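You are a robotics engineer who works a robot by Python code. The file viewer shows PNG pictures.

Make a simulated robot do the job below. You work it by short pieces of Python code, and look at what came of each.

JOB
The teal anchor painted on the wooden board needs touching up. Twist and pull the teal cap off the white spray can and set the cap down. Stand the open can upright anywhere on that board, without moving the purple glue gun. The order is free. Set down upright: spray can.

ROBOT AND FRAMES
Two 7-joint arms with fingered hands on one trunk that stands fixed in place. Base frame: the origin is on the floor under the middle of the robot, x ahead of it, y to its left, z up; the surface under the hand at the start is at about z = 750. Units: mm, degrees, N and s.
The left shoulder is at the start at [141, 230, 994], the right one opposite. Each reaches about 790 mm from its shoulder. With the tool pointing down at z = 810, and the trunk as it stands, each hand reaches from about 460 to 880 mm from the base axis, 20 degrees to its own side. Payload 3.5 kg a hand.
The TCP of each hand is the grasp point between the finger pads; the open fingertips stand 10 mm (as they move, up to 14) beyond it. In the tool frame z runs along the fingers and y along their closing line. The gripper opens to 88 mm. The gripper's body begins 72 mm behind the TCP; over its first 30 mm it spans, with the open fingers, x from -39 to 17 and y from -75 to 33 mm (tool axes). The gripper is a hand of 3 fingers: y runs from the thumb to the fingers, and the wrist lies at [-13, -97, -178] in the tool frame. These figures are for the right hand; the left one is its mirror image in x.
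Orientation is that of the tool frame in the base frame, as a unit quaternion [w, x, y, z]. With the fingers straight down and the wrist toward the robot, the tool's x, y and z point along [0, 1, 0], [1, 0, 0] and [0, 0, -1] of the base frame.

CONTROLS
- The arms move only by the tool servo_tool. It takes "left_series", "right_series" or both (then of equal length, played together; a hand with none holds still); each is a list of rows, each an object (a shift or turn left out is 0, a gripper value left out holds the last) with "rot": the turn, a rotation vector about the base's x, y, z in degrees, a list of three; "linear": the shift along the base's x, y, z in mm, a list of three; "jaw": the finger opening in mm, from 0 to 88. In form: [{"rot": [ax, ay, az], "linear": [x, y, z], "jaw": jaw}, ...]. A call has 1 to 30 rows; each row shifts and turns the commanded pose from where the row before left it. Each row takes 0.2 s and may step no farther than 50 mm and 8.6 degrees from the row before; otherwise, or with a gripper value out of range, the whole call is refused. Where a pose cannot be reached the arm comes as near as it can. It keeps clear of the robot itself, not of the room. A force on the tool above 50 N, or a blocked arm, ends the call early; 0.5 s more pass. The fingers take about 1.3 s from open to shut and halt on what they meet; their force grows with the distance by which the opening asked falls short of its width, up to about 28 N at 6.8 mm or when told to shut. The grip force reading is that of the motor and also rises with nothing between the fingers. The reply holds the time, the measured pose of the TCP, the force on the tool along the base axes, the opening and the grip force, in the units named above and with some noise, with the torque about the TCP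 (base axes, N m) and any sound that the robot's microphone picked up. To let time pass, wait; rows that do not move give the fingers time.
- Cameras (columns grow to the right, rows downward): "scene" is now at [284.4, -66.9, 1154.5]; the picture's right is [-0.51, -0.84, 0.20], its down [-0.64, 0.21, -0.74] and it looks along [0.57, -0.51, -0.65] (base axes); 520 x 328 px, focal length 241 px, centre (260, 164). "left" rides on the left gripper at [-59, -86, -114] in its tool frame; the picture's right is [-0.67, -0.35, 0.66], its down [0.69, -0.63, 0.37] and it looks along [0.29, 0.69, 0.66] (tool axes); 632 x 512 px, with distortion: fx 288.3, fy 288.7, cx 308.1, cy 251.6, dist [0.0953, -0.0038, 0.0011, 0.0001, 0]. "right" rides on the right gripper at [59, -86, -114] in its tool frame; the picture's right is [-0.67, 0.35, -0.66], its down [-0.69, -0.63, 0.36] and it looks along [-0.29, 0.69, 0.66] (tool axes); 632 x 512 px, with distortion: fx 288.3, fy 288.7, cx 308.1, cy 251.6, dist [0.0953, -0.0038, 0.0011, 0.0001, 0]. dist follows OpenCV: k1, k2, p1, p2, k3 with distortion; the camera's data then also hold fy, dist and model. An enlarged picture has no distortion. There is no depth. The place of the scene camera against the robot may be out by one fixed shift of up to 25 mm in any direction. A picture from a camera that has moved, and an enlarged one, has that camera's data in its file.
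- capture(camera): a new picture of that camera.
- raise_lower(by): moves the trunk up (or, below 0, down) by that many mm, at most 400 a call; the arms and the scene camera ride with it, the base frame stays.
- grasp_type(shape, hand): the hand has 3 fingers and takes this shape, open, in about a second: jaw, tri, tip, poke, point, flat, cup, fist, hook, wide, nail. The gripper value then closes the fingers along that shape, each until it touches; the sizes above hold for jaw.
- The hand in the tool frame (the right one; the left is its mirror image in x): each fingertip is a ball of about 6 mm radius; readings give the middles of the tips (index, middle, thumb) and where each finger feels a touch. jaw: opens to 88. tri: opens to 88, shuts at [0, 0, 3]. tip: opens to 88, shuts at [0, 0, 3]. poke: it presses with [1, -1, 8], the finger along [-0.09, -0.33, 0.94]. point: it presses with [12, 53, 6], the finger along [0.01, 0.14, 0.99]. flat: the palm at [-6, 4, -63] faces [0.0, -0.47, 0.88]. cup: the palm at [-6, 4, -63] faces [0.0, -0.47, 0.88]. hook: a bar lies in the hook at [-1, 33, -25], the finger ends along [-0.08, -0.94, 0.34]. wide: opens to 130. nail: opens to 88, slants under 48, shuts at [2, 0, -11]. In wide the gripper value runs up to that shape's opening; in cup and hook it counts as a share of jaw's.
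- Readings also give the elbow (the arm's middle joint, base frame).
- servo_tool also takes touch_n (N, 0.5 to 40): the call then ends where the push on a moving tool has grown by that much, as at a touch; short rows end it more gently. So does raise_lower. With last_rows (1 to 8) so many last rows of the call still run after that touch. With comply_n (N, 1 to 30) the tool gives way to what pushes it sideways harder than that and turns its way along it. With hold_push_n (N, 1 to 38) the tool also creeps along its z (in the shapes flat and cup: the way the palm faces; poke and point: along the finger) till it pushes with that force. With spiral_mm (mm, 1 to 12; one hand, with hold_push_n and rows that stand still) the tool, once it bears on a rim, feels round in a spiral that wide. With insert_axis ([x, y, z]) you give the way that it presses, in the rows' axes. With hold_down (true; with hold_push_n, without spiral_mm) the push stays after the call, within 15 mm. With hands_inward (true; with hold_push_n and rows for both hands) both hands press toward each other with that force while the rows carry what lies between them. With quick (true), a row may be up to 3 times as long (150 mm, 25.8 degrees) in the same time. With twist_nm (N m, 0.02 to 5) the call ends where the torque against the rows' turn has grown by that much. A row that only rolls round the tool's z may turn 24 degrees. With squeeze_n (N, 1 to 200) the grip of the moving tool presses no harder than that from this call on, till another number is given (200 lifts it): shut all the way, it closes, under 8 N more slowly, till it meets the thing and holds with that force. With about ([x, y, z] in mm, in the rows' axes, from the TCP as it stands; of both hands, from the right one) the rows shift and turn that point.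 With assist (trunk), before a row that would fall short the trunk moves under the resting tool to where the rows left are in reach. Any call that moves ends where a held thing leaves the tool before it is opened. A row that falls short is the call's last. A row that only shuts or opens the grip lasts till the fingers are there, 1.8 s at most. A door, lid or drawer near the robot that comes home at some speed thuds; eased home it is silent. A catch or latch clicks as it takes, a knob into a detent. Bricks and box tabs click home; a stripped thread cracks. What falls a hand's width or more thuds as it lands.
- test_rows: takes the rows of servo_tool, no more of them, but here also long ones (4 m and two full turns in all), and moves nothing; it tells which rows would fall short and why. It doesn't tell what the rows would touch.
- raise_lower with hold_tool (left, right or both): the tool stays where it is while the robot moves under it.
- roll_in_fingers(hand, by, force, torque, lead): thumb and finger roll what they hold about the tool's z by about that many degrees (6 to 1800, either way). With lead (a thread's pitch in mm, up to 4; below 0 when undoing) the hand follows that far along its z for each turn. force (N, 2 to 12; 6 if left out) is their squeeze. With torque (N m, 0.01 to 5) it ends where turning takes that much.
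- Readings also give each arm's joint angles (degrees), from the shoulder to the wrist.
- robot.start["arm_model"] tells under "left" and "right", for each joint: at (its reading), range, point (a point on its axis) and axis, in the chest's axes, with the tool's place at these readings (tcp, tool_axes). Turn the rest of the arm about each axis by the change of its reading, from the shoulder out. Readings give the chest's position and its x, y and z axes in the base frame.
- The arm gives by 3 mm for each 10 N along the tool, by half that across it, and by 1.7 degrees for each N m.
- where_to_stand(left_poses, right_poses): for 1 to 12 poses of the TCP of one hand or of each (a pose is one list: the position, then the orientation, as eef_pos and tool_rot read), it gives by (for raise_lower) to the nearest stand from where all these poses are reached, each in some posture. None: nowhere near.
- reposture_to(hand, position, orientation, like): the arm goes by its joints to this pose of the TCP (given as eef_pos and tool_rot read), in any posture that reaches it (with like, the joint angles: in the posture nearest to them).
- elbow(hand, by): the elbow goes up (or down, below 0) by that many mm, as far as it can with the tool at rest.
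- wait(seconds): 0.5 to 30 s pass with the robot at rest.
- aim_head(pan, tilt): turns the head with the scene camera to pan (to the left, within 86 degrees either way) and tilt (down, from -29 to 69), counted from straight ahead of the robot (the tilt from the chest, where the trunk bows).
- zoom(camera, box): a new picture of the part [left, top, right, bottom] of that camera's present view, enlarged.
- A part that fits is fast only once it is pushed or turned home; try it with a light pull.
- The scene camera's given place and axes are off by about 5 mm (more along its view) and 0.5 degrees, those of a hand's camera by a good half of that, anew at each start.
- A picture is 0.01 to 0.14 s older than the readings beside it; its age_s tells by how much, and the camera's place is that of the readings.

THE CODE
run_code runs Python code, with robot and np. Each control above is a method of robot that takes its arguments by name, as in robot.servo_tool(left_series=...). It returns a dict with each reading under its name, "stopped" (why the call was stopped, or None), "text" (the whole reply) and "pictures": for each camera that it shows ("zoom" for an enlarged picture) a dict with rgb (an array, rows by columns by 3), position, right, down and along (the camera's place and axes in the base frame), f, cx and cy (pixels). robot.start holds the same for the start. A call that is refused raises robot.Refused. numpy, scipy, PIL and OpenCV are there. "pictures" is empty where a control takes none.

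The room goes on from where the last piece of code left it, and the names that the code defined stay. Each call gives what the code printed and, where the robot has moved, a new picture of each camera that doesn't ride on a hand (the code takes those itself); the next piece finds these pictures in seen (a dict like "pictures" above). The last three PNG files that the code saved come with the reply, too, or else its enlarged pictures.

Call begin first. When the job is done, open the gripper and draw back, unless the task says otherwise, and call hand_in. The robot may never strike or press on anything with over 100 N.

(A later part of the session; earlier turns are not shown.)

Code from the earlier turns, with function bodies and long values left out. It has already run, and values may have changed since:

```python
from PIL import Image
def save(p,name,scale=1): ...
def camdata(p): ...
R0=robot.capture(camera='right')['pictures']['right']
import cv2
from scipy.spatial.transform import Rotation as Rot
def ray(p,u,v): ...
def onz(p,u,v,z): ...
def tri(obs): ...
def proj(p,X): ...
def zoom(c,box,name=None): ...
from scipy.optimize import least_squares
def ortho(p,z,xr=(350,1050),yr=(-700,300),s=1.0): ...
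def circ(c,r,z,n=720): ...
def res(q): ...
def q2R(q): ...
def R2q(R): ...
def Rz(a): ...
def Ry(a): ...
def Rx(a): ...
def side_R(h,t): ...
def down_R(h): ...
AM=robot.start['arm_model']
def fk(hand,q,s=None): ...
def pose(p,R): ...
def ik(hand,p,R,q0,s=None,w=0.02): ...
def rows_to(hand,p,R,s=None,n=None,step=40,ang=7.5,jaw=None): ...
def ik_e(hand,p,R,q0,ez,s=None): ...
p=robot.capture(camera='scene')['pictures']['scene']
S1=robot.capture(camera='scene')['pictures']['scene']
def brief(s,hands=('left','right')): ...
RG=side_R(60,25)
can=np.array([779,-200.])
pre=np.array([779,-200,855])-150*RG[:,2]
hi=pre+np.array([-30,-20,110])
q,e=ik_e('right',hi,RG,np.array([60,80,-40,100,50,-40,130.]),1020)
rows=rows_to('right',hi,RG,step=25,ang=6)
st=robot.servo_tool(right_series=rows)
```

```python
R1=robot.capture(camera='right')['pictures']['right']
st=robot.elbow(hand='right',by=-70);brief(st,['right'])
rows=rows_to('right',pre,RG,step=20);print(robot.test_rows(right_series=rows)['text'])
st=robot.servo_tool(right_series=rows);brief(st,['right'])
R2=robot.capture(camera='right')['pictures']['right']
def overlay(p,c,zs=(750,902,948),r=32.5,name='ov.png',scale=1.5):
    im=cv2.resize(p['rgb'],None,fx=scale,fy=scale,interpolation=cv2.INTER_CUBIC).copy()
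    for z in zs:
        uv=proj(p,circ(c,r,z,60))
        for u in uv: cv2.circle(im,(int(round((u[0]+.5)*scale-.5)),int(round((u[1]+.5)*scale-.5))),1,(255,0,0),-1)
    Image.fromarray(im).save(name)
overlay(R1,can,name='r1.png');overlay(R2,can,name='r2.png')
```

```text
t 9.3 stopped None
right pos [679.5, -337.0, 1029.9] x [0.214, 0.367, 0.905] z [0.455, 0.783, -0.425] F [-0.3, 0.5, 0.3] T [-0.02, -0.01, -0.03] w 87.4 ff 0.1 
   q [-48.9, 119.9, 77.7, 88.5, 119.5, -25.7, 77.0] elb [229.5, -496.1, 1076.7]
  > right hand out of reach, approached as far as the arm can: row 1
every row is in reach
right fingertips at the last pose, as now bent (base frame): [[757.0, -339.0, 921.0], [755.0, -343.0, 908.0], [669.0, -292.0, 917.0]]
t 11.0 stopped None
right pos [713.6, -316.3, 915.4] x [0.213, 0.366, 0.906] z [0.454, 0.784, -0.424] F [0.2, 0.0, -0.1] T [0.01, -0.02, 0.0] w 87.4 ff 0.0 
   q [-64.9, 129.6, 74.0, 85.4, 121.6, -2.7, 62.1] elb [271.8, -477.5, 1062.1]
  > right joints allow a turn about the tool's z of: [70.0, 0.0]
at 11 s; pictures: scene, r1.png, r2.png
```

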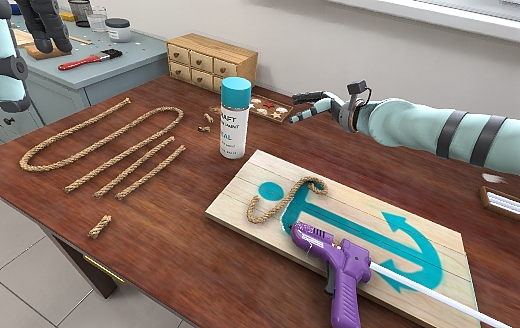

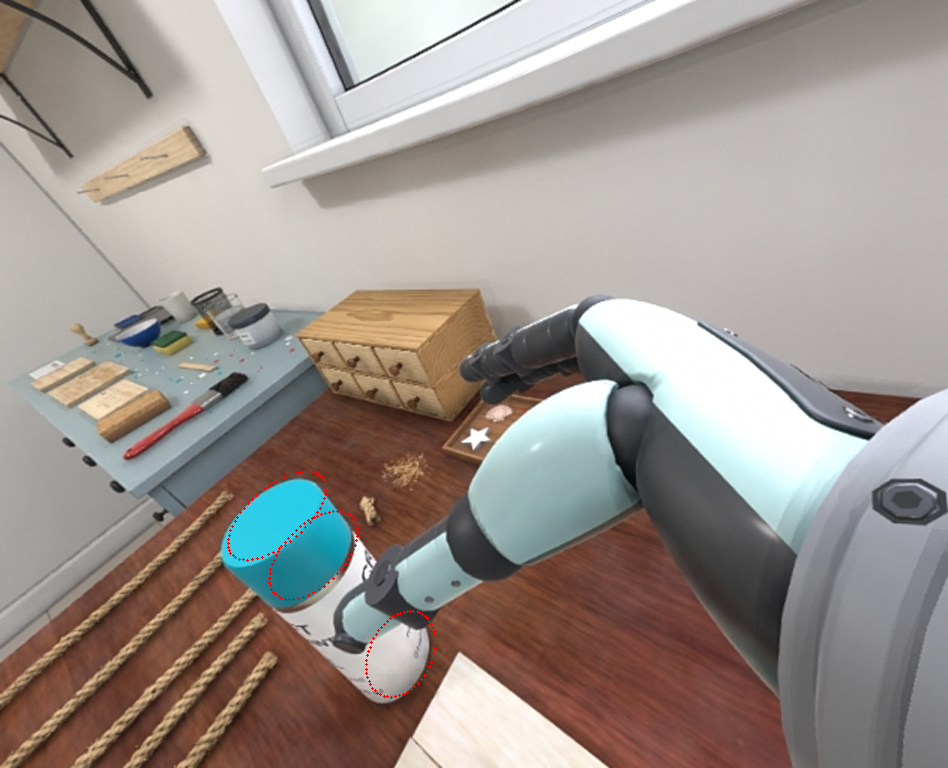

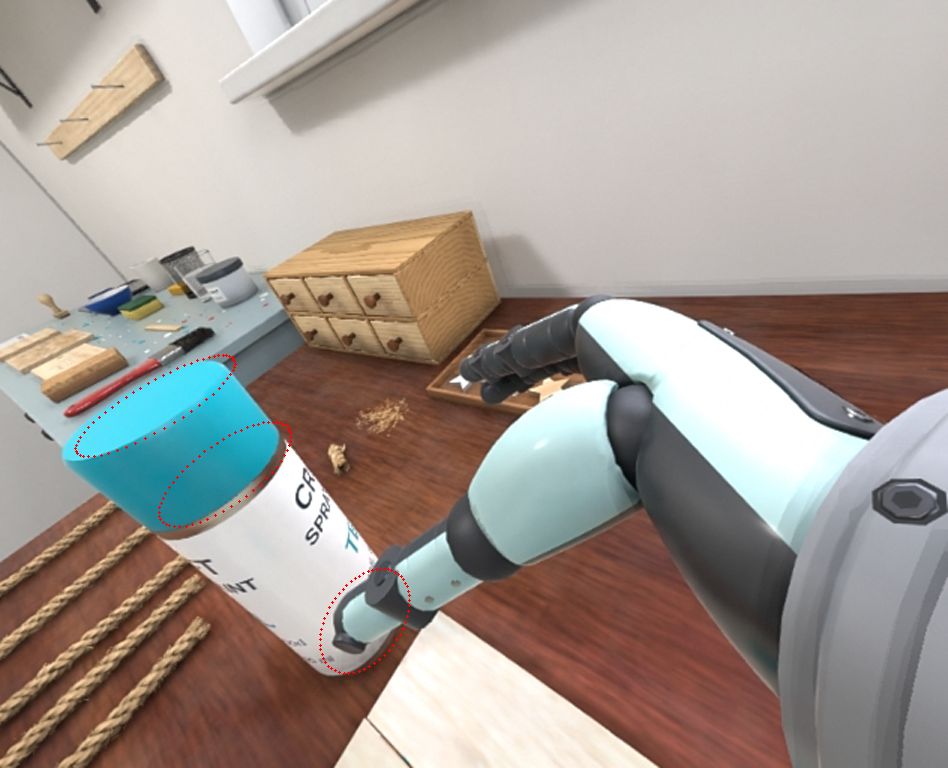

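```python
hi2=np.array([660,-380,1080.])
rows=rows_to('right',pre+[-15,-25,60],RG,step=20)
st=robot.servo_tool(right_series=rows)
rows=rows_to('right',hi2,RG,step=25);print(robot.test_rows(right_series=rows)['text'])
st=robot.servo_tool(right_series=rows);brief(st,['right'])
qa=np.array(st['right_joint angles'])
for ez in (960,990,1020):
    qb,e=ik_e('right',hi2,RG,np.array([70,80,-40,100,70,-40,110.]),ez);print(ez,qb,round(e,2))
    for k in np.linspace(0,1,6):
        P,R,pts=fk('right',qa*(1-k)+qb*k);print('   ',P,pts[3],pts[5])
```

```text
every row is in reach
right fingertips at the last pose, as now bent (base frame): [[706.0, -402.0, 1083.0], [704.0, -407.0, 1070.0], [619.0, -355.0, 1079.0]]
t 13.8 stopped None
right pos [661.2, -381.5, 1079.5] x [0.213, 0.365, 0.906] z [0.461, 0.781, -0.422] F [0.8, 0.0, -0.3] T [0.01, -0.02, 0.01] w 87.4 ff 0.1 
   q [-38.9, 116.9, 71.9, 82.7, 134.6, -35.5, 66.5] elb [206.8, -501.5, 1088.8]
  > right joints allow a turn about the tool's z of: [80.0, -10.0]
960 [ 59.8  79.7   5.1  88.6 105.4 -71.5  90.1] 0.0
    [ 657.4 -379.5 1085.2] [ 209.6 -502.6 1088.3] [ 489.2 -474.2 1147.8]
    [ 626.8 -435.1 1108.7] [ 178.4 -518.4 1073.4] [ 449.3 -512.6 1169. ]
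    [ 607.8 -472.9 1106.1] [ 166.7 -531.2 1040.4] [ 425.8 -541.2 1164.1]
    [ 609.7 -479.6 1088.6] [ 180.5 -536.1 1001.4] [ 428.2 -549.6 1146.3]
    [ 631.4 -448.  1074.5] [ 219.  -529.   970.5] [ 455.2 -529.  1134.1]
    [ 660. -380. 1080.] [ 274.1 -507.3  960. ] [ 492.9 -475.8 1143.6]
990 [ 59.5  87.7  -3.2  88.5 110.3 -61.3  86.9] 0.0
    [ 657.4 -379.5 1085.2] [ 209.6 -502.6 1088.3] [ 489.2 -474.2 1147.8]
    [ 633.8 -425.1 1104.5] [ 183.9 -515.3 1078.3] [ 457.5 -504.9 1165.3]
    [ 619.4 -456.5 1104. ] [ 172.9 -526.5 1053.9] [ 438.9 -528.2 1162.6]
    [ 620.7 -462.3 1091.1] [ 181.9 -532.5 1024. ] [ 440.5 -535.3 1149.2]
    [ 637.2 -436.5 1079.1] [ 210.6 -530.   999.4] [ 461.6 -518.9 1138.8]
    [ 660. -380. 1080.] [ 253.5 -516.7  990. ] [ 492.9 -475.8 1143.6]
1020 [ 62.7  94.9 -14.1  88.8 116.  -52.3  82.8] 0.0
    [ 657.4 -379.5 1085.2] [ 209.6 -502.6 1088.3] [ 489.2 -474.2 1147.8]
    [ 639.7 -416.1 1100.6] [ 188.6 -512.3 1082.7] [ 464.4 -497.9 1161.9]
    [ 629.  -441.8 1101.1] [ 178.8 -521.6 1065.6] [ 450.  -516.7 1160.4]
    [ 630.1 -446.8 1091.7] [ 184.3 -527.6 1044. ] [ 451.2 -522.6 1150.2]
    [ 642.5 -425.8 1081.7] [ 205.2 -527.6 1026.2] [ 467.8 -509.8 1141.4]
    [ 660. -380. 1080.] [ 237.3 -519.7 1020. ] [ 492.9 -475.8 1143.6]
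at 14 s; pictures: scene
```

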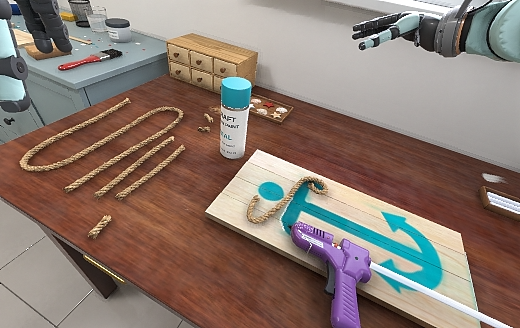

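```python
st=robot.reposture_to(hand='right',position=[float(v) for v in hi2],orientation=R2q(RG),like=[62.7,94.9,-14.1,88.8,116,-52.3,82.8]);brief(st,['right'])
rows=rows_to('right',pre+[0,0,50],RG,step=20);print(robot.test_rows(right_series=rows)['text'])
st=robot.servo_tool(right_series=rows);brief(st,['right'])
```

```text
t 15.2 stopped None
right pos [660.7, -379.6, 1078.8] x [0.211, 0.368, 0.905] z [0.45, 0.786, -0.424] F [-0.1, 0.7, 0.0] T [-0.03, 0.02, 0.0] w 87.4 ff 0.1 
   q [-4.0, 121.1, 29.6, 83.9, 152.4, -30.3, 53.7] elb [202.0, -491.0, 1117.2]
every row is in reach
right fingertips at the last pose, as now bent (base frame): [[755.0, -340.0, 973.0], [753.0, -344.0, 960.0], [668.0, -292.0, 969.0]]
t 17.0 stopped None
right pos [710.3, -318.5, 969.6] x [0.214, 0.364, 0.906] z [0.454, 0.784, -0.422] F [0.3, 0.7, 0.7] T [-0.02, 0.01, 0.02] w 87.4 ff 0.1 
   q [-42.8, 129.1, 55.5, 85.8, 142.5, -7.5, 50.7] elb [261.4, -471.9, 1095.0]
  > right joints allow a turn about the tool's z of: [70.0, 0.0]
at 17 s; pictures: scene
```

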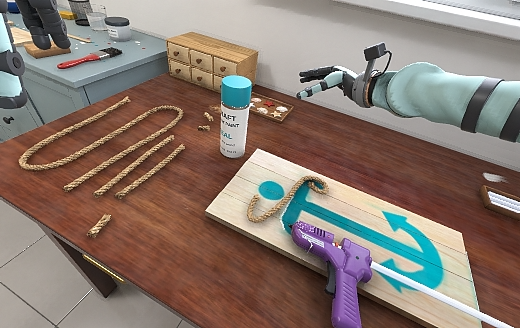

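```python
hi3=np.array([680,-360,1030.])
rows=rows_to('right',hi3,RG,step=25)
st=robot.servo_tool(right_series=rows);brief(st,['right'])
qa=np.array(st['right_joint angles'])
qb,e=ik_e('right',hi3,RG,np.array([60,70,0,90,90,-70,100.]),920);print(qb,round(e,2))
for k in np.linspace(0,1,6):
    P,R,pts=fk('right',qa*(1-k)+qb*k);print('   ',P,pts[3],pts[5])
try:
    st=robot.reposture_to(hand='right',position=[float(v) for v in hi3],orientation=R2q(RG),like=[float(v) for v in qb]);brief(st,['right'])
except robot.Refused as e: print(e)
```

```text
t 18.2 stopped None
right pos [680.9, -359.7, 1029.9] x [0.217, 0.365, 0.905] z [0.453, 0.784, -0.425] F [-0.3, 0.8, -0.4] T [0.03, -0.03, 0.04] w 87.4 ff 0.1 
   q [-30.7, 121.2, 53.0, 85.7, 140.4, -22.1, 57.9] elb [223.5, -491.2, 1095.0]
  > right joints allow a turn about the tool's z of: [80.0, 0.0]
[ 57.1  72.2   5.5  91.2  96.8 -69.   90.3] 0.0
    [ 676.9 -358.  1032.9] [ 224.9 -491.9 1095.1] [ 509.6 -453.1 1097. ]
    [ 644.8 -419.4 1062.4] [ 186.5 -515.2 1073.8] [ 469.2 -500.9 1122.9]
    [ 624.5 -458.8 1060.3] [ 171.1 -531.6 1031.5] [ 444.8 -532.8 1118.6]
    [ 626.1 -464.6 1040.8] [ 184.9 -536.3  981.8] [ 447.  -539.8 1099.3]
    [ 648.8 -430.8 1024.6] [ 226.7 -524.9  940.1] [ 474.4 -514.9 1085.3]
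    [ 680. -360. 1030.] [ 287.4 -495.2  920. ] [ 512.9 -455.8 1093.6]
t 21.6 stopped None
right pos [680.8, -360.3, 1030.5] x [0.212, 0.364, 0.907] z [0.454, 0.785, -0.422] F [0.0, 0.4, -1.1] T [-0.01, -0.02, 0.02] w 87.4 ff 0.1 
   q [61.8, 93.1, -20.2, 92.4, 107.9, -42.9, 84.6] elb [241.4, -518.2, 1006.2]
at 22 s; pictures: scene
```

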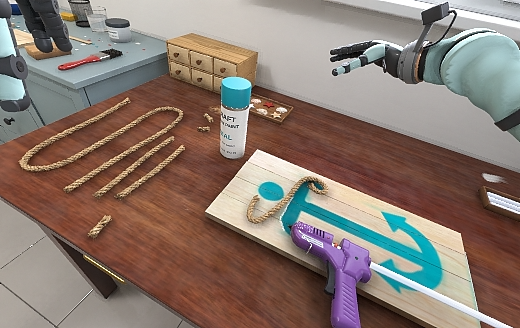

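```python
rows=rows_to('right',pre,RG,step=20)
st=robot.servo_tool(right_series=rows);brief(st,['right'])
st=robot.wait(seconds=0.5)
R3=robot.capture(camera='right')['pictures']['right']
def tealmask(p):
    hsv=cv2.cvtColor(p['rgb'],cv2.COLOR_RGB2HSV)
    return ((hsv[...,0]>82)&(hsv[...,0]<102)&(hsv[...,1]>95)&(hsv[...,2]>60)).astype(np.uint8)
def cap_contour(p,X):
    m=tealmask(p);n,lab=cv2.connectedComponents(m);u=proj(p,np.array(X))[0].round().astype(int)
    k=lab[u[1],u[0]]
    if k==0: return None
    mm=(lab==k).astype(np.uint8)
    mm=cv2.resize(mm.astype(np.float32),None,fx=4,fy=4,interpolation=cv2.INTER_LINEAR)>0.5
    c=max(cv2.findContours(mm.astype(np.uint8),cv2.RETR_EXTERNAL,cv2.CHAIN_APPROX_NONE)[0],key=len)[:,0,:]
    return (c[::8]+.5)/4-.5
def hull_res(p,pts,P3):
    uv=proj(p,P3).astype(np.float32);h=cv2.convexHull(uv)
    return np.array([cv2.pointPolygonTest(h,(float(a),float(b)),True) for a,b in pts])
def capmodel(q): return np.r_[circ(q[:2],q[4]-1.2,q[2],90),circ(q[:2],q[4],q[2]-1.5,90),circ(q[:2],q[4],q[3],90)]
views=[(p,cap_contour(p,[777,-200,935])) for p in (R0,R1,R2,R3)]
print([None if c is None else len(c) for p,c in views])
def rs(q): return np.concatenate([hull_res(p,c,capmodel(q)) for p,c in views if c is not None])
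f=least_squares(rs,[777,-200,948,902,32.5],diff_step=2e-4,loss='soft_l1');print(f.x.round(2).tolist(),np.std(f.fun))
overlay(R3,f.x[:2],zs=(750,f.x[3],f.x[2]),r=f.x[4],name='r3.png')
tips=np.array(st['right_fingertips'])@q2R(st['right_tool_rot']).T+st['right_eef_pos'];print(proj(R3,tips)*1.5)
```

```text
t 23.5 stopped None
right pos [709.1, -319.3, 917.9] x [0.211, 0.362, 0.908] z [0.456, 0.785, -0.419] F [-0.9, 0.4, -0.9] T [0.0, 0.02, 0.01] w 87.4 ff 0.1 
   q [57.1, 81.9, -26.5, 95.3, 82.8, -31.7, 93.8] elb [266.0, -507.9, 949.8]
  > right joints allow a turn about the tool's z of: [100.0, -10.0]
[81, 125, 186, 182]
[772.77, -199.45, 950.68, 907.68, 31.79] 0.871577154433525
[[480.2 363.3]
 [500.4 383.1]
 [377.7 603.1]]
at 24 s; pictures: scene, r3.png
```

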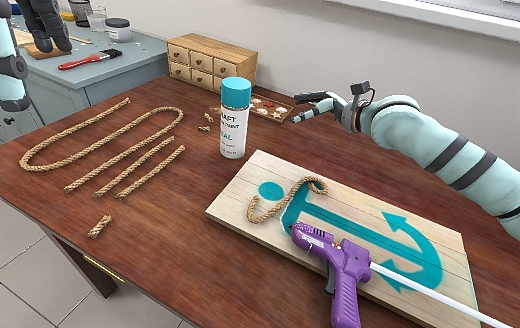

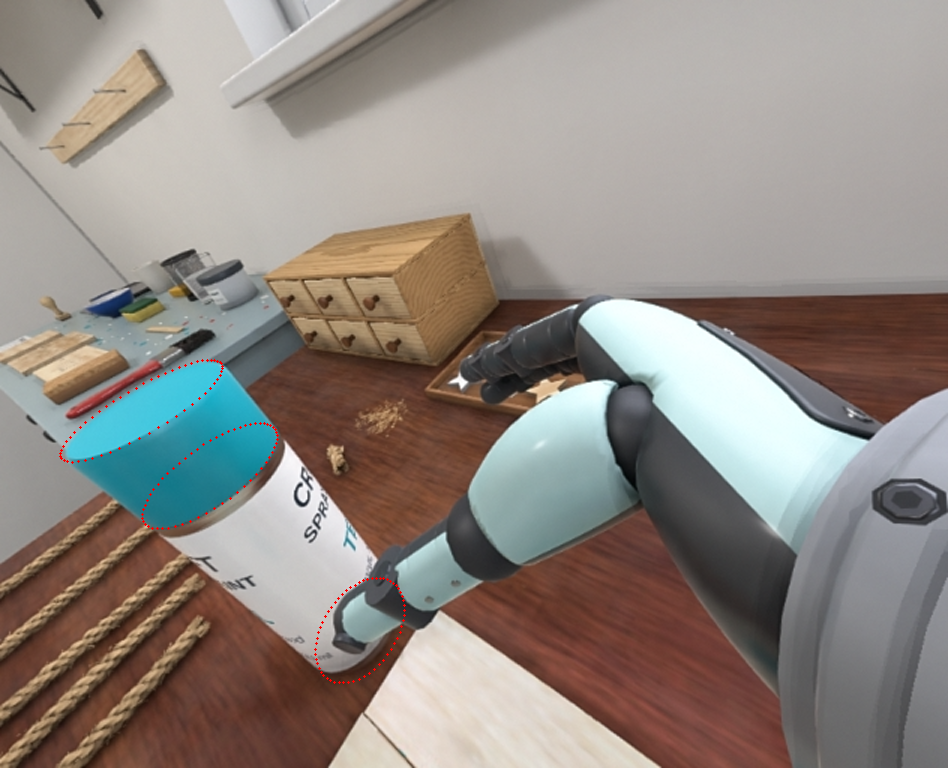

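```python
can=np.array([774.,-199.7])
G=np.r_[can,856.]
rows=rows_to('right',G-55*RG[:,2],RG,step=15)
st=robot.servo_tool(right_series=rows,touch_n=3);brief(st,['right'])
st=robot.wait(seconds=0.5)
R4=robot.capture(camera='right')['pictures']['right']
overlay(R4,[772.8,-199.5],zs=(752,907.7,950.7),r=31.8,name='r4.png')
z=zoom('scene',[170,50,340,190],'zs.png')
```

```text
t 28.2 stopped None
right pos [749.9, -241.6, 877.5] x [0.209, 0.368, 0.906] z [0.448, 0.788, -0.423] F [0.0, 0.1, 0.5] T [-0.01, 0.03, 0.0] w 87.4 ff 0.1 
   q [64.6, 65.7, -31.7, 90.8, 63.7, -37.1, 105.2] elb [322.1, -462.8, 901.3]
  > right joints allow a turn about the tool's z of: [110.0, -100.0]
at 29 s; pictures: scene, r4.png, zs.png
```

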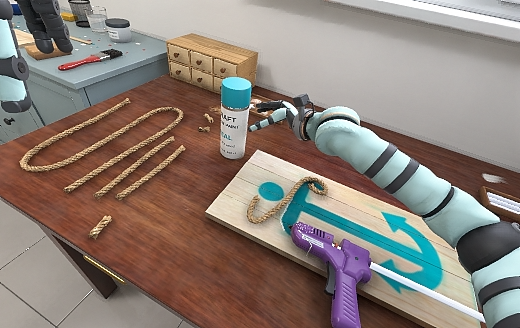

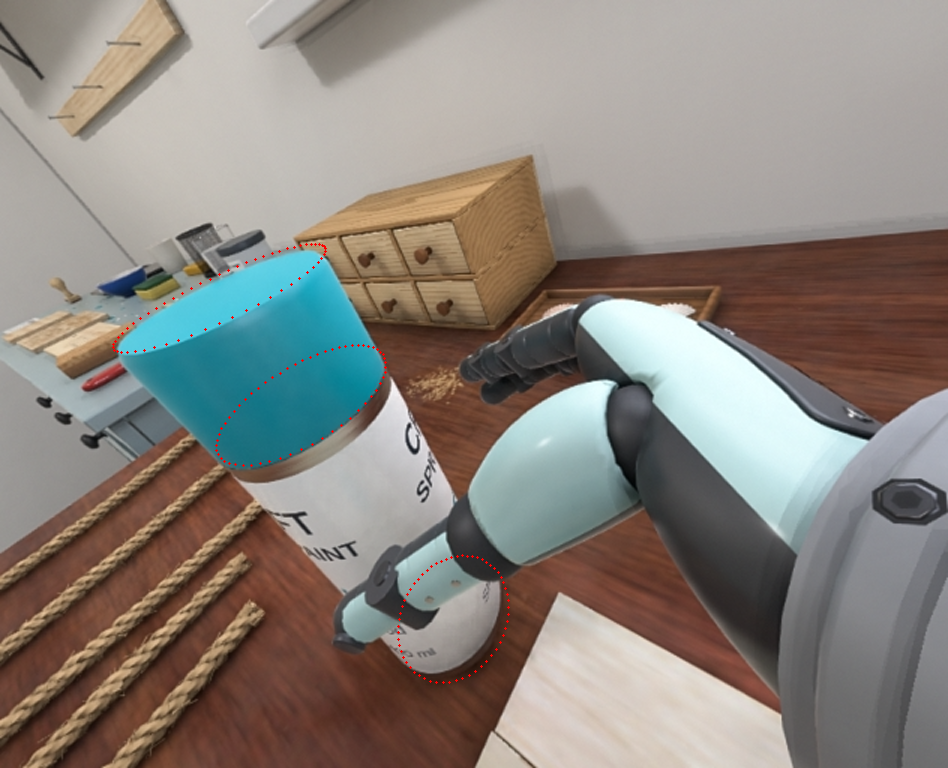

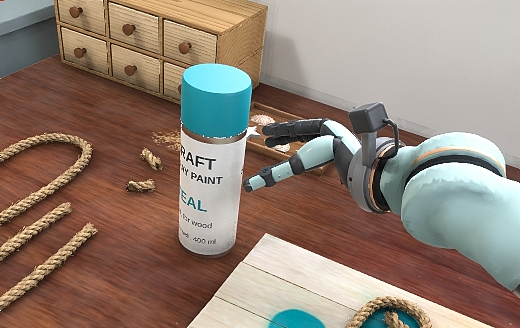

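```python
st=robot.elbow(hand='right',by=50);brief(st,['right'])
can=np.array([773.3,-199.3]);G=np.r_[can,856.]+np.array([0.5,0.87,0])*1.5
rows=rows_to('right',G,RG,step=8)
st=robot.servo_tool(right_series=rows,touch_n=2);brief(st,['right'])
st=robot.wait(seconds=0.5)
R5=robot.capture(camera='right')['pictures']['right']
overlay(R5,[772.8,-199.5],zs=(752,856,907.7,950.7),r=31.8,name='r4.png')
z=zoom('scene',[170,50,340,190],'zs.png')
z=zoom('left',[370,0,600,185],'zl.png')
```

```text
t 29.6 stopped None
right pos [749.9, -241.8, 877.5] x [0.21, 0.369, 0.905] z [0.449, 0.786, -0.425] F [-0.7, -0.6, -0.4] T [0.03, 0.01, -0.03] w 87.4 ff 0.1 
   q [74.6, 73.4, -50.5, 91.2, 57.9, -27.2, 116.8] elb [325.4, -472.0, 949.8]
t 32.3 stopped None
right pos [774.4, -197.8, 857.4] x [0.213, 0.366, 0.906] z [0.454, 0.784, -0.424] F [0.1, 0.2, 0.0] T [-0.03, -0.02, -0.01] w 87.5 ff 0.0 
   q [76.5, 63.9, -50.5, 86.1, 50.4, -30.9, 121.5] elb [354.0, -440.6, 923.1]
  > right joints allow a turn about the tool's z of: [100.0, -90.0]
at 33 s; pictures: scene, r4.png, zs.png, zl.png
```

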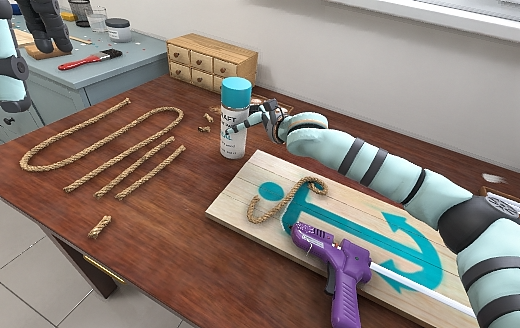

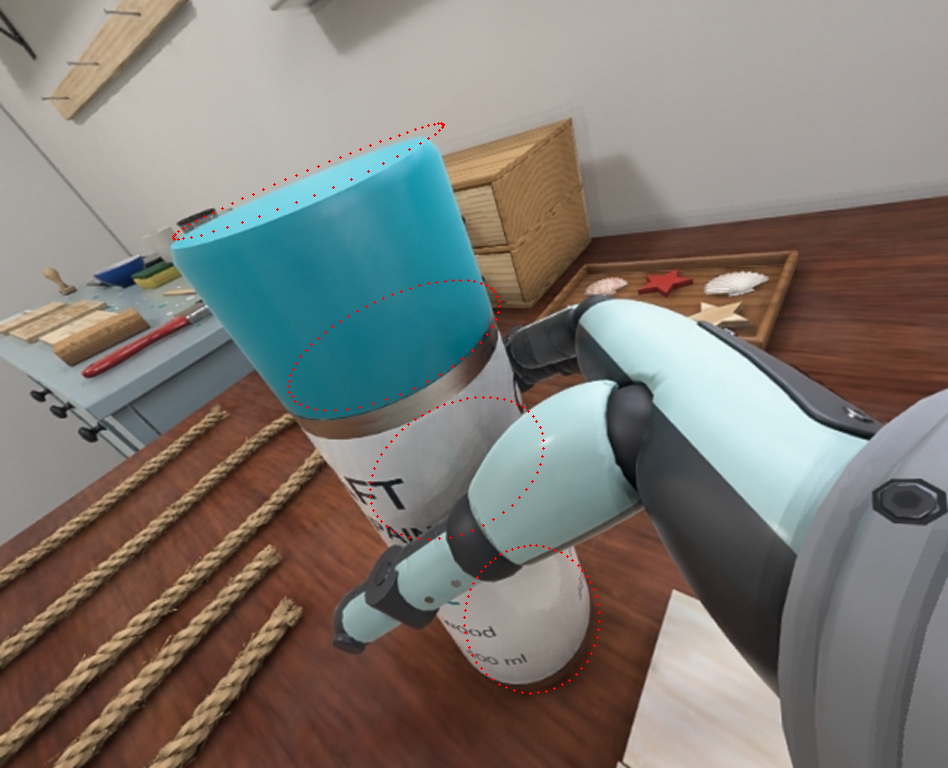

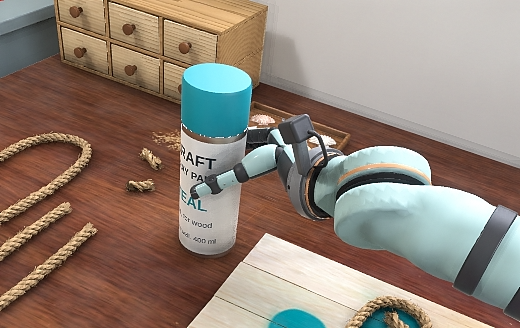

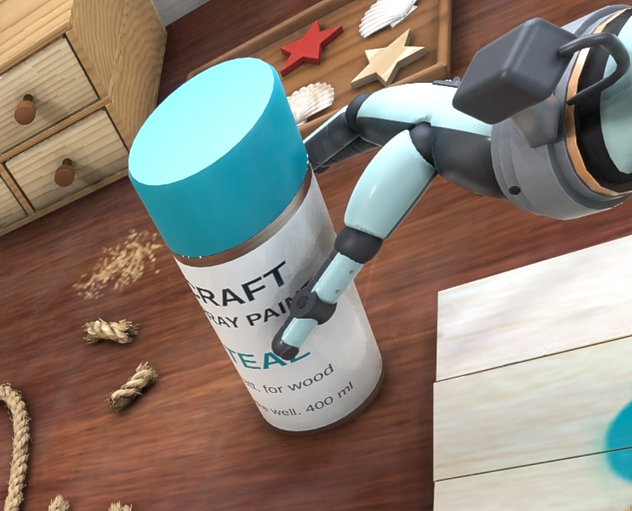

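```python
st=robot.servo_tool(right_series=[{'jaw':78},{'jaw':74},{}]);brief(st,['right']);print(st['right_fingertips'])
st=robot.servo_tool(right_series=[{'jaw':0},{},{},{}],squeeze_n=5);brief(st,['right']);print(st['right_fingertips'])
R6=robot.capture(camera='right')['pictures']['right']
overlay(R6,[772.8,-199.5],zs=(752,856,907.7,950.7),r=31.8,name='r4.png')
z=zoom('scene',[170,50,340,190],'zs.png')
z=zoom('left',[370,0,600,185],'zl.png')
```

```text
t 34.5 stopped None
right pos [773.6, -197.2, 856.6] x [0.215, 0.368, 0.905] z [0.454, 0.783, -0.426] F [0.9, -0.6, -0.5] T [0.01, 0.01, 0.04] w 72.5 ff 3.0 
   q [76.5, 63.8, -50.4, 86.1, 50.3, -31.1, 121.6] elb [354.5, -439.6, 921.6]
  > left_mean force: [0.17, 0.02, -0.13]
  > right_mean force: [0.54, -0.36, 0.36]
  > right_touch: [[6.6, 34.5, -10.1], -, [0.4, -30.0, 2.2]]
  > right joints allow a turn about the tool's z of: [100.0, -90.0]
[[4.9, 39.6, 4.2], [-8.9, 41.5, 4.2], [-0.2, -34.6, 4.3]]
t 35.3 stopped stopped in row 1 (right hand): the held thing left the tool; the commanded pose is now the measured one
right pos [773.6, -197.4, 856.7] x [0.215, 0.368, 0.905] z [0.454, 0.783, -0.426] F [0.6, -0.5, 0.2] T [-0.02, -0.03, -0.04] w 74.1 ff 5.0 
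   q [76.5, 63.8, -50.4, 86.1, 50.3, -31.0, 121.6] elb [354.5, -439.6, 921.6]
  > left_mean force: [0.05, -0.37, -0.14]
  > right_mean force: [0.94, -0.25, -0.16]
  > right_touch: [[6.0, 35.0, -8.5], -, [0.1, -29.8, 0.9]]
  > right joints allow a turn about the tool's z of: [100.0, -90.0]
  > stopped in row 1 (right hand): the held thing left the tool; the commanded pose is now the measured one
[[5.2, 41.4, 4.1], [-9.6, 41.8, 4.1], [0.2, -36.1, 3.3]]
at 35 s; pictures: scene, r4.png, zs.png, zl.png
```

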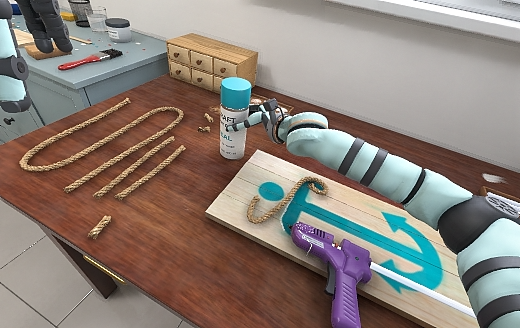

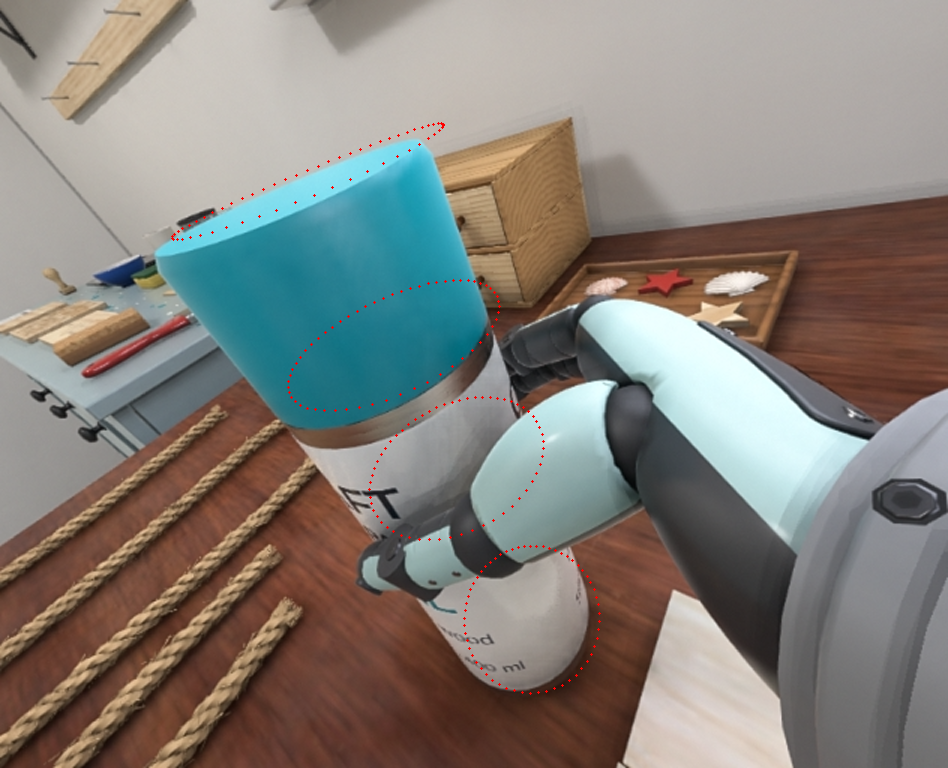

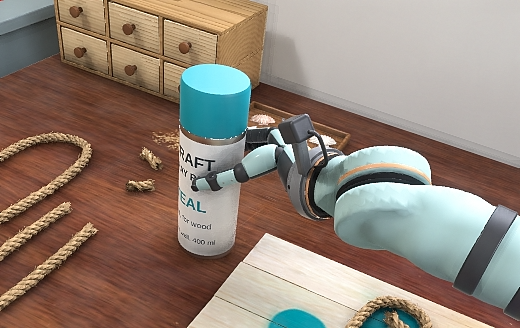

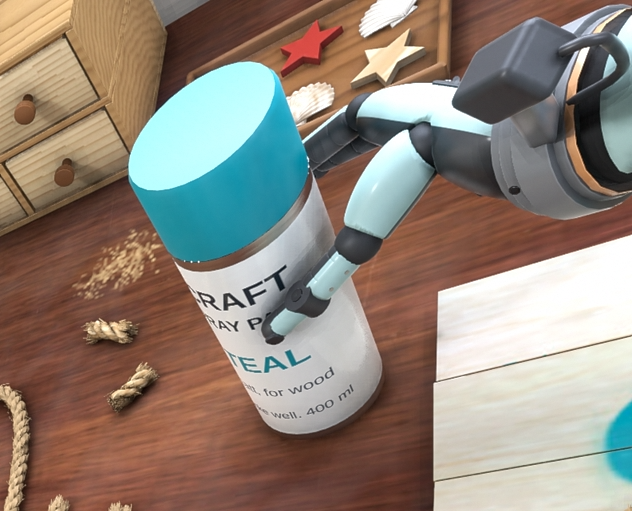

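```python
st=robot.servo_tool(right_series=[{'jaw':0},{},{},{}],squeeze_n=12);brief(st,['right']);print(st['right_fingertips'])
st=robot.servo_tool(right_series=[{'jaw':0},{},{},{}],squeeze_n=200);brief(st,['right']);print(st['right_fingertips'])
R6=robot.capture(camera='right')['pictures']['right']
overlay(R6,[772.8,-199.5],zs=(752,856,907.7,950.7),r=31.8,name='r4.png')
z=zoom('scene',[170,50,340,190],'zs.png')
z=zoom('left',[370,0,600,185],'zl.png')
```

```text
t 37.1 stopped None
right pos [773.4, -197.5, 856.9] x [0.215, 0.368, 0.905] z [0.454, 0.783, -0.426] F [0.6, 0.4, -0.1] T [-0.02, 0.03, 0.0] w 64.5 ff 11.6 
   q [76.5, 63.9, -50.3, 86.3, 50.3, -31.2, 121.6] elb [355.2, -440.8, 920.1]
  > left_mean force: [0.1, 0.1, 0.11]
  > right_mean force: [0.47, -0.09, 0.04]
  > right_touch: [[5.1, 34.9, 1.9], [-9.1, 34.6, 3.9], [-1.0, -29.8, 3.0]]
  > right joints allow a turn about the tool's z of: [100.0, -100.0]
[[4.6, 38.0, 4.4], [-9.1, 38.6, 3.3], [0.1, -33.8, 2.2]]
t 38.0 stopped None
right pos [773.4, -197.6, 857.0] x [0.215, 0.368, 0.905] z [0.454, 0.783, -0.426] F [0.9, -0.7, 0.1] T [-0.01, 0.05, 0.02] w 57.3 ff 28.0 
   q [76.5, 63.9, -50.4, 86.3, 50.4, -31.2, 121.6] elb [355.2, -440.8, 920.1]
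  > left_mean force: [-0.1, 0.07, -0.15]
  > right_mean force: [0.19, -0.22, 0.12]
  > right_touch: [[4.6, 35.4, 2.5], [-9.1, 34.9, 3.0], [-0.4, -31.4, 3.7]]
  > right joints allow a turn about the tool's z of: [100.0, -100.0]
[[4.1, 36.8, 2.9], [-8.9, 38.2, 3.1], [0.1, -33.8, 2.2]]
at 38 s; pictures: scene, r4.png, zs.png, zl.png
```

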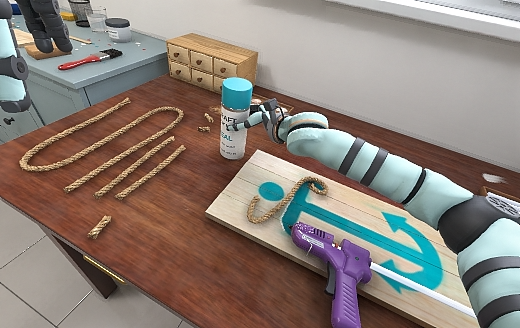

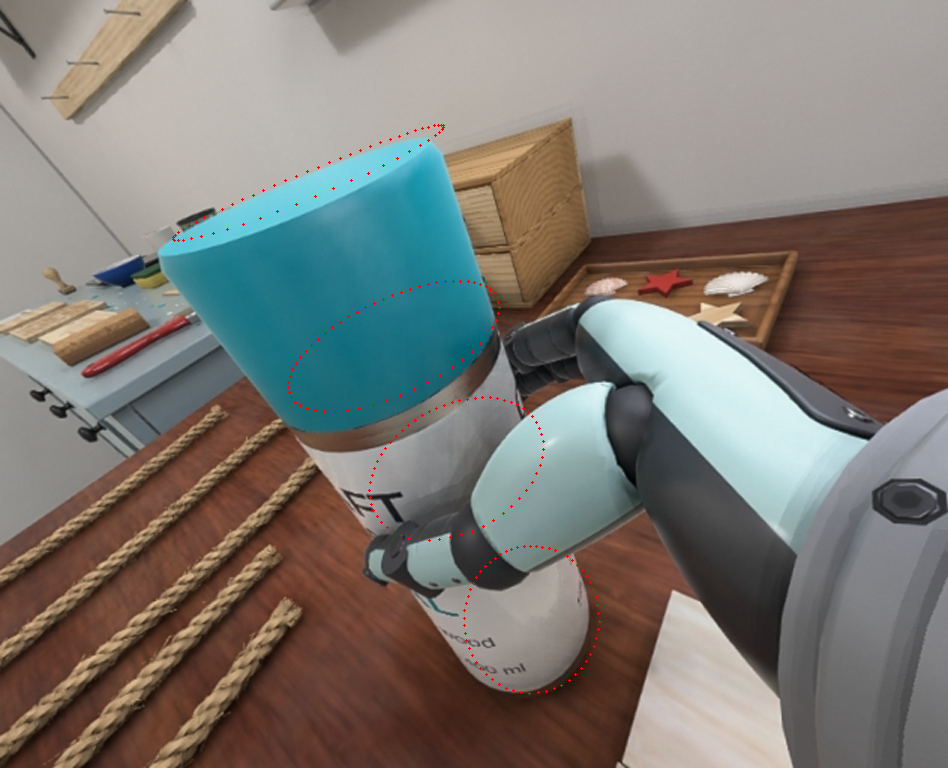

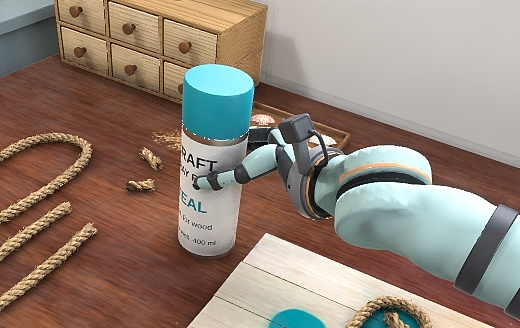

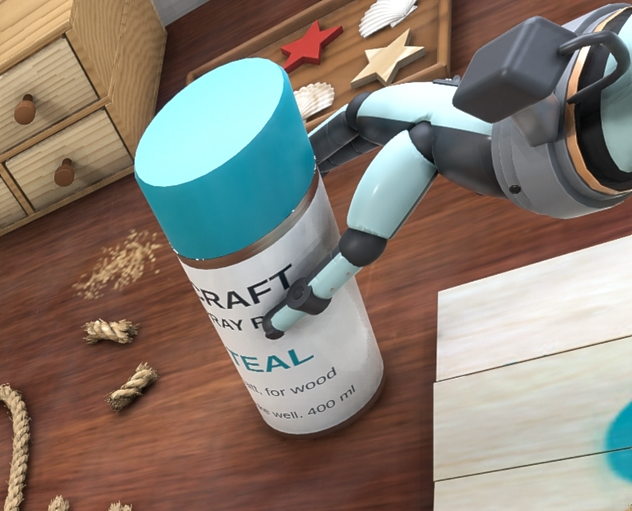

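```python
st=robot.servo_tool(right_series=[{'linear':[0,0,4]}]*4+[{}]*3);brief(st,['right'])
R7=robot.capture(camera='right')['pictures']['right']
if st['stopped'] is None:
    st=robot.servo_tool(right_series=[{'linear':[0,0,8]}]*5+[{}]*3);brief(st,['right'])
R8=robot.capture(camera='right')['pictures']['right']
Image.fromarray(np.hstack([R6['rgb'],R8['rgb']])).save('r4.png')
z=zoom('scene',[170,30,340,190],'zs.png')
```

```text
t 39.5 stopped None
right pos [773.8, -197.7, 874.3] x [0.215, 0.368, 0.905] z [0.454, 0.783, -0.426] F [-0.5, 0.6, -3.3] T [-0.01, 0.02, 0.01] w 57.4 ff 28.1 
   q [78.3, 65.0, -50.5, 87.0, 53.2, -32.7, 121.1] elb [357.8, -442.8, 932.5]
  > left_mean force: [0.22, -0.02, -0.39]
  > right_mean force: [0.06, 0.54, -3.55]
  > right_touch: [[3.7, 34.0, 2.2], [-8.9, 33.9, 4.1], [0.5, -31.5, 0.8]]
  > right joints allow a turn about the tool's z of: [100.0, -100.0]
t 41.2 stopped None
right pos [772.2, -198.1, 912.9] x [0.215, 0.368, 0.905] z [0.454, 0.783, -0.426] F [0.4, 0.2, -3.2] T [0.01, 0.01, -0.02] w 57.4 ff 28.5 
   q [82.6, 67.1, -50.8, 88.0, 59.8, -36.3, 119.5] elb [358.2, -445.8, 954.5]
  > left_mean force: [-0.52, 0.03, -0.21]
  > right_mean force: [0.22, -0.11, -3.69]
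  > right_touch: [[4.2, 34.1, 1.2], [-8.6, 35.1, 3.0], [0.7, -30.3, 1.7]]
  > right joints allow a turn about the tool's z of: [100.0, -100.0]
at 41 s; pictures: scene, r4.png, zs.png
```

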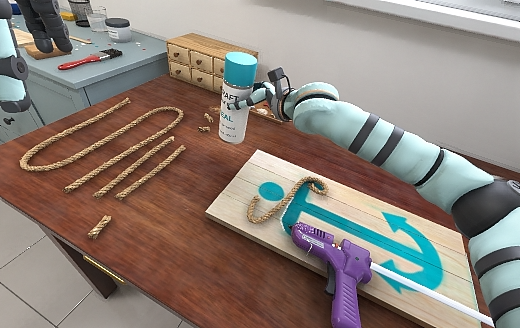

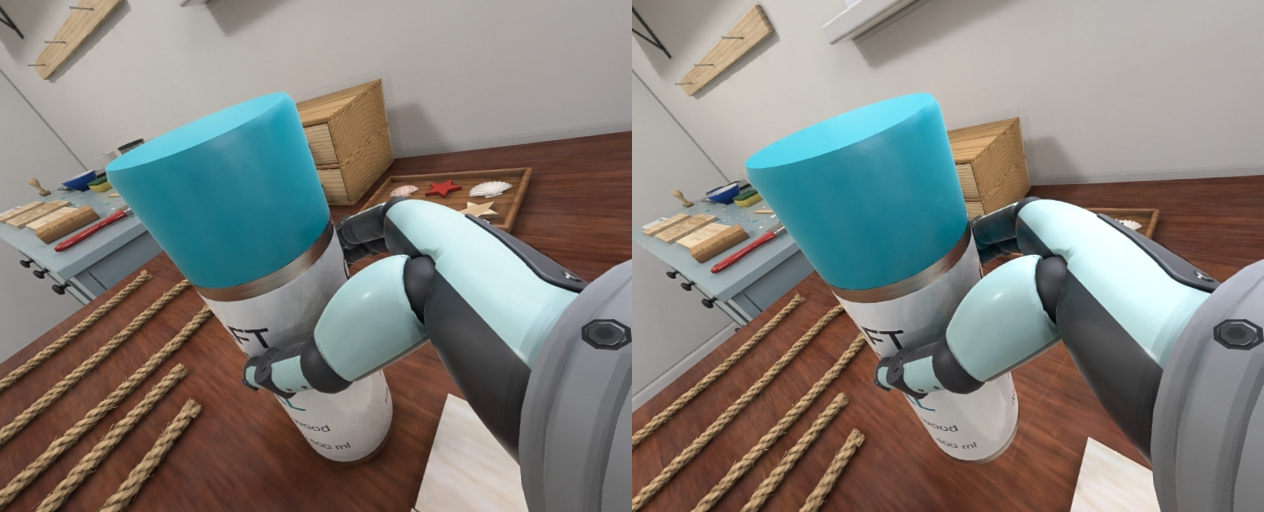

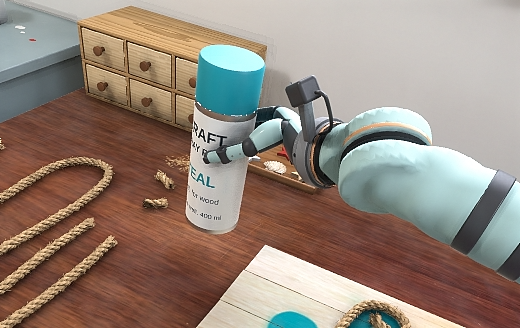

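```python
RW=side_R(72,25)
W=np.array([632,-28,905.])
rows=rows_to('right',W,RW,step=14)
print(robot.test_rows(right_series=rows)['text'])
half=len(rows)//2
st=robot.servo_tool(right_series=rows[:half]);brief(st,['right'])
if st['stopped'] is None and st['right_elbow'][2]>900:
    st=robot.servo_tool(right_series=rows_to('right',W,RW,step=14)+[{}]*2);brief(st,['right'])
st=robot.aim_head(pan=-3,tilt=22)
R9=robot.capture(camera='right')['pictures']['right'];L9=robot.capture(camera='left')['pictures']['left'];S9=robot.capture(camera='scene')['pictures']['scene']
save(R9,'r.png',1.5);save(L9,'l.png',1.5);save(S9,'s.png',2)
```

```text
every row is in reach
right fingertips at the last pose, as now bent (base frame): [[669.0, -35.0, 907.0], [669.0, -40.0, 896.0], [601.0, -15.0, 904.0]]
t 43.2 stopped None
right pos [701.7, -111.5, 909.6] x [0.172, 0.389, 0.905] z [0.369, 0.826, -0.426] F [0.9, -0.5, -3.7] T [0.0, -0.01, -0.02] w 56.9 ff 28.0 
   q [78.5, 64.7, -47.3, 105.9, 50.0, -47.5, 134.9] elb [354.9, -440.0, 936.2]
  > right_touch: [[3.6, 34.0, 1.5], [-8.1, 33.7, 3.0], [-0.1, -30.7, 1.5]]
  > right joints allow a turn about the tool's z of: [100.0, -360.0]
t 45.3 stopped None
right pos [633.6, -29.6, 903.6] x [0.13, 0.403, 0.906] z [0.281, 0.861, -0.424] F [0.7, -1.0, -3.7] T [0.0, 0.01, -0.01] w 56.8 ff 28.1 
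   q [78.2, 57.8, -47.5, 117.9, 46.0, -60.0, 144.6] elb [372.5, -415.0, 913.1]
  > left_mean force: [0.03, 0.41, -0.06]
  > right_mean force: [-0.09, 0.11, -3.82]
  > right_touch: [[3.4, 34.3, 1.6], [-8.8, 34.5, 3.9], [0.4, -30.9, 0.9]]
  > right joints allow a turn about the tool's z of: [40.0, -350.0]
at 47 s; pictures: scene, r.png, l.png, s.png
```

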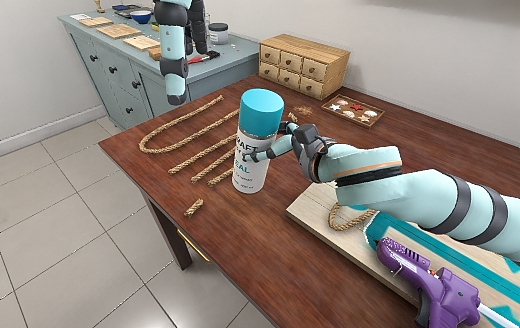

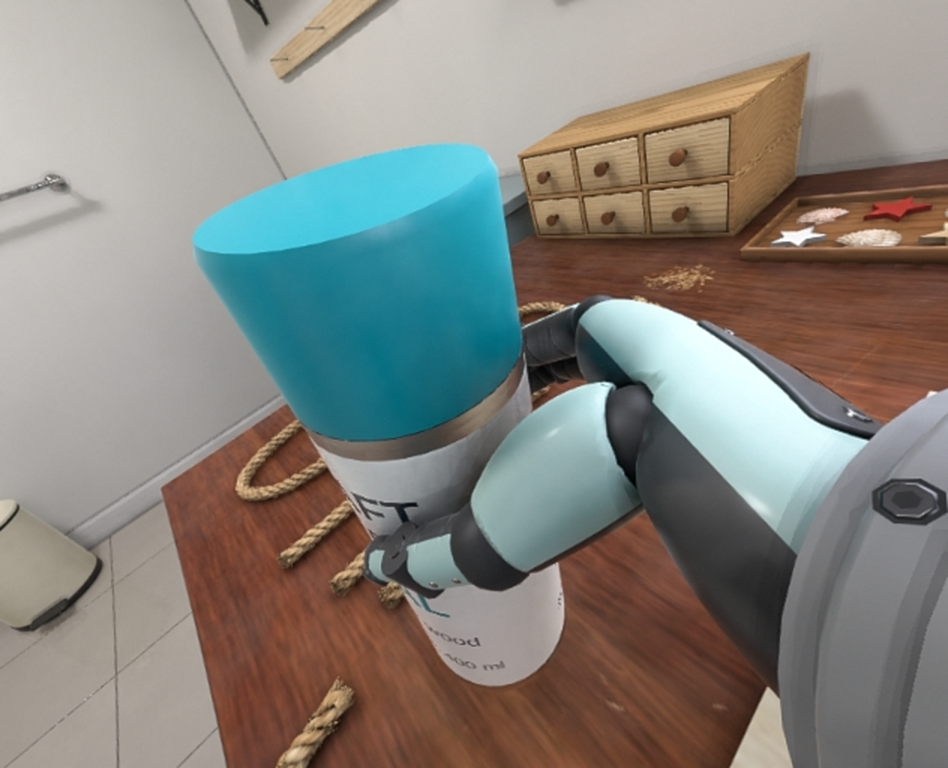

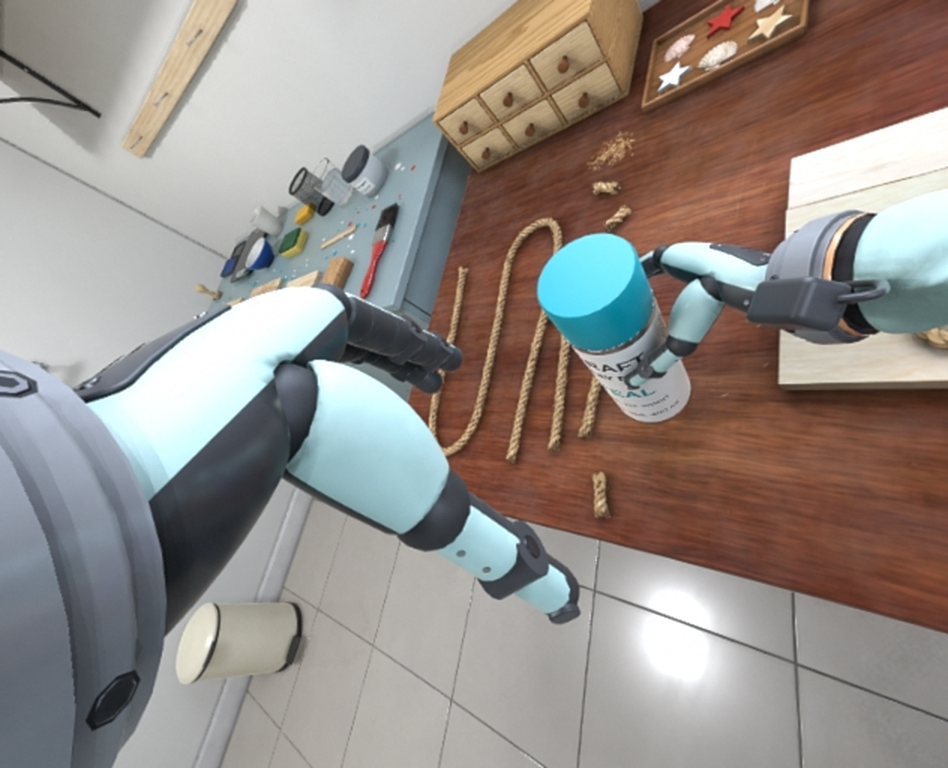

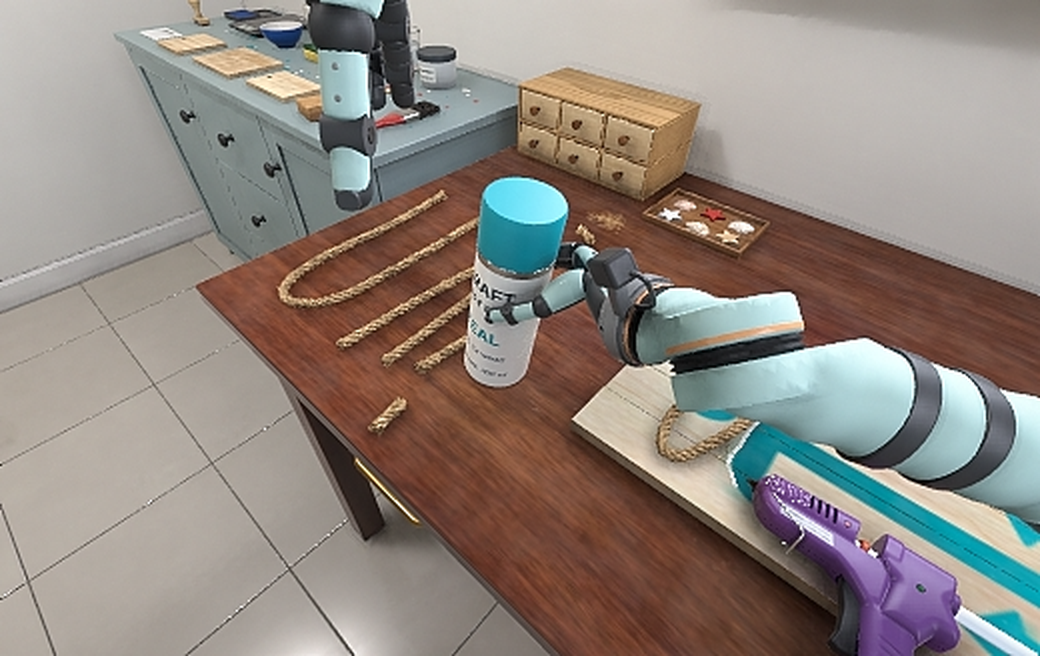

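```python
def axis_R(a,b):
    return Rot.from_rotvec([np.radians(a),np.radians(b),0]).as_matrix()
def ring(top,R,d,r,n=90): return circ([0,0],r,-d,n)@R.T+top
def capm(q,r=32.3,h=44.5):
    R=axis_R(q[3],q[4]);t=np.array(q[:3])
    return np.r_[ring(t,R,0,r-1.5),ring(t,R,1.5,r),ring(t,R,h,r)]
def draw_can(p,q,name,scale=1.5,ds=(0,44.5,197),r=32.3):
    im=cv2.resize(p['rgb'],None,fx=scale,fy=scale,interpolation=cv2.INTER_CUBIC).copy()
    for d in ds:
        for u in proj(p,ring(np.array(q[:3]),axis_R(q[3],q[4]),d,r,60)): cv2.circle(im,(int(round((u[0]+.5)*scale-.5)),int(round((u[1]+.5)*scale-.5))),1,(255,0,0),-1)
    Image.fromarray(im).save(name)
def fit_can(p,q0,botpts,L=197):
    c=cap_contour(p,np.array(q0[:3])-[0,0,20])
    def rs(q):
        R=axis_R(q[3],q[4]);t=np.array(q[:3])
        body=np.r_[ring(t,R,50,32.5),ring(t,R,L,32.5)]
        return np.r_[hull_res(p,c[::3],capm(q)),3*hull_res(p,botpts,body)]
    def rr(d): return rs(np.array(q0)+d-100)
    f=least_squares(rr,np.full(5,100.),diff_step=5e-4,loss='soft_l1')
    return np.array(q0)+f.x-100,np.std(f.fun)
q5,e=fit_can(R5,[773,-199,949,0,0],np.array([(465,665),(490,685),(520,692),(560,685),(588,648),(591,615)])/1.5);print('before grip',q5,e)
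q9,e=fit_can(R9,[628,-45,995,8,-2],np.array([(440,655),(460,677),(495,686),(535,672),(560,640),(564,610)])/1.5);print('now R',q9,e)
draw_can(R9,q9,'r.png')
ql,e=fit_can(L9,[628,-45,995,8,-2],np.array([(612,398),(630,416),(652,422),(675,415),(689,398),(687,373)])/1.5);print('now L',ql,e)
draw_can(L9,ql,'l.png')
for q in (q9,ql):
    a=axis_R(q[3],q[4])[:,2];Rt=q2R(st['right_tool_rot']);P=np.array(st['right_eef_pos'])
    c=np.array(q[:3])-a*((q[2]-P[2])/a[2]);print(a.round(3).tolist(),'axis at grip (tool)',Rt.T@(c-P))
```

```text
before grip [ 775.9 -196.   949.    -0.1    0.8] 1.0988367431152186
now R [624.9 -40.9 993.9   7.3  -3.4] 0.8577801657673599
now L [632.3 -45.9 991.6   7.   -3.8] 0.7366786840426699
[-0.059, -0.127, 0.99] axis at grip (tool) [-0.3 -3.5 -0.6]
[-0.066, -0.122, 0.99] axis at grip (tool) [-1.6  5.8 -3.3]
at 47 s; pictures: r.png, l.png
```

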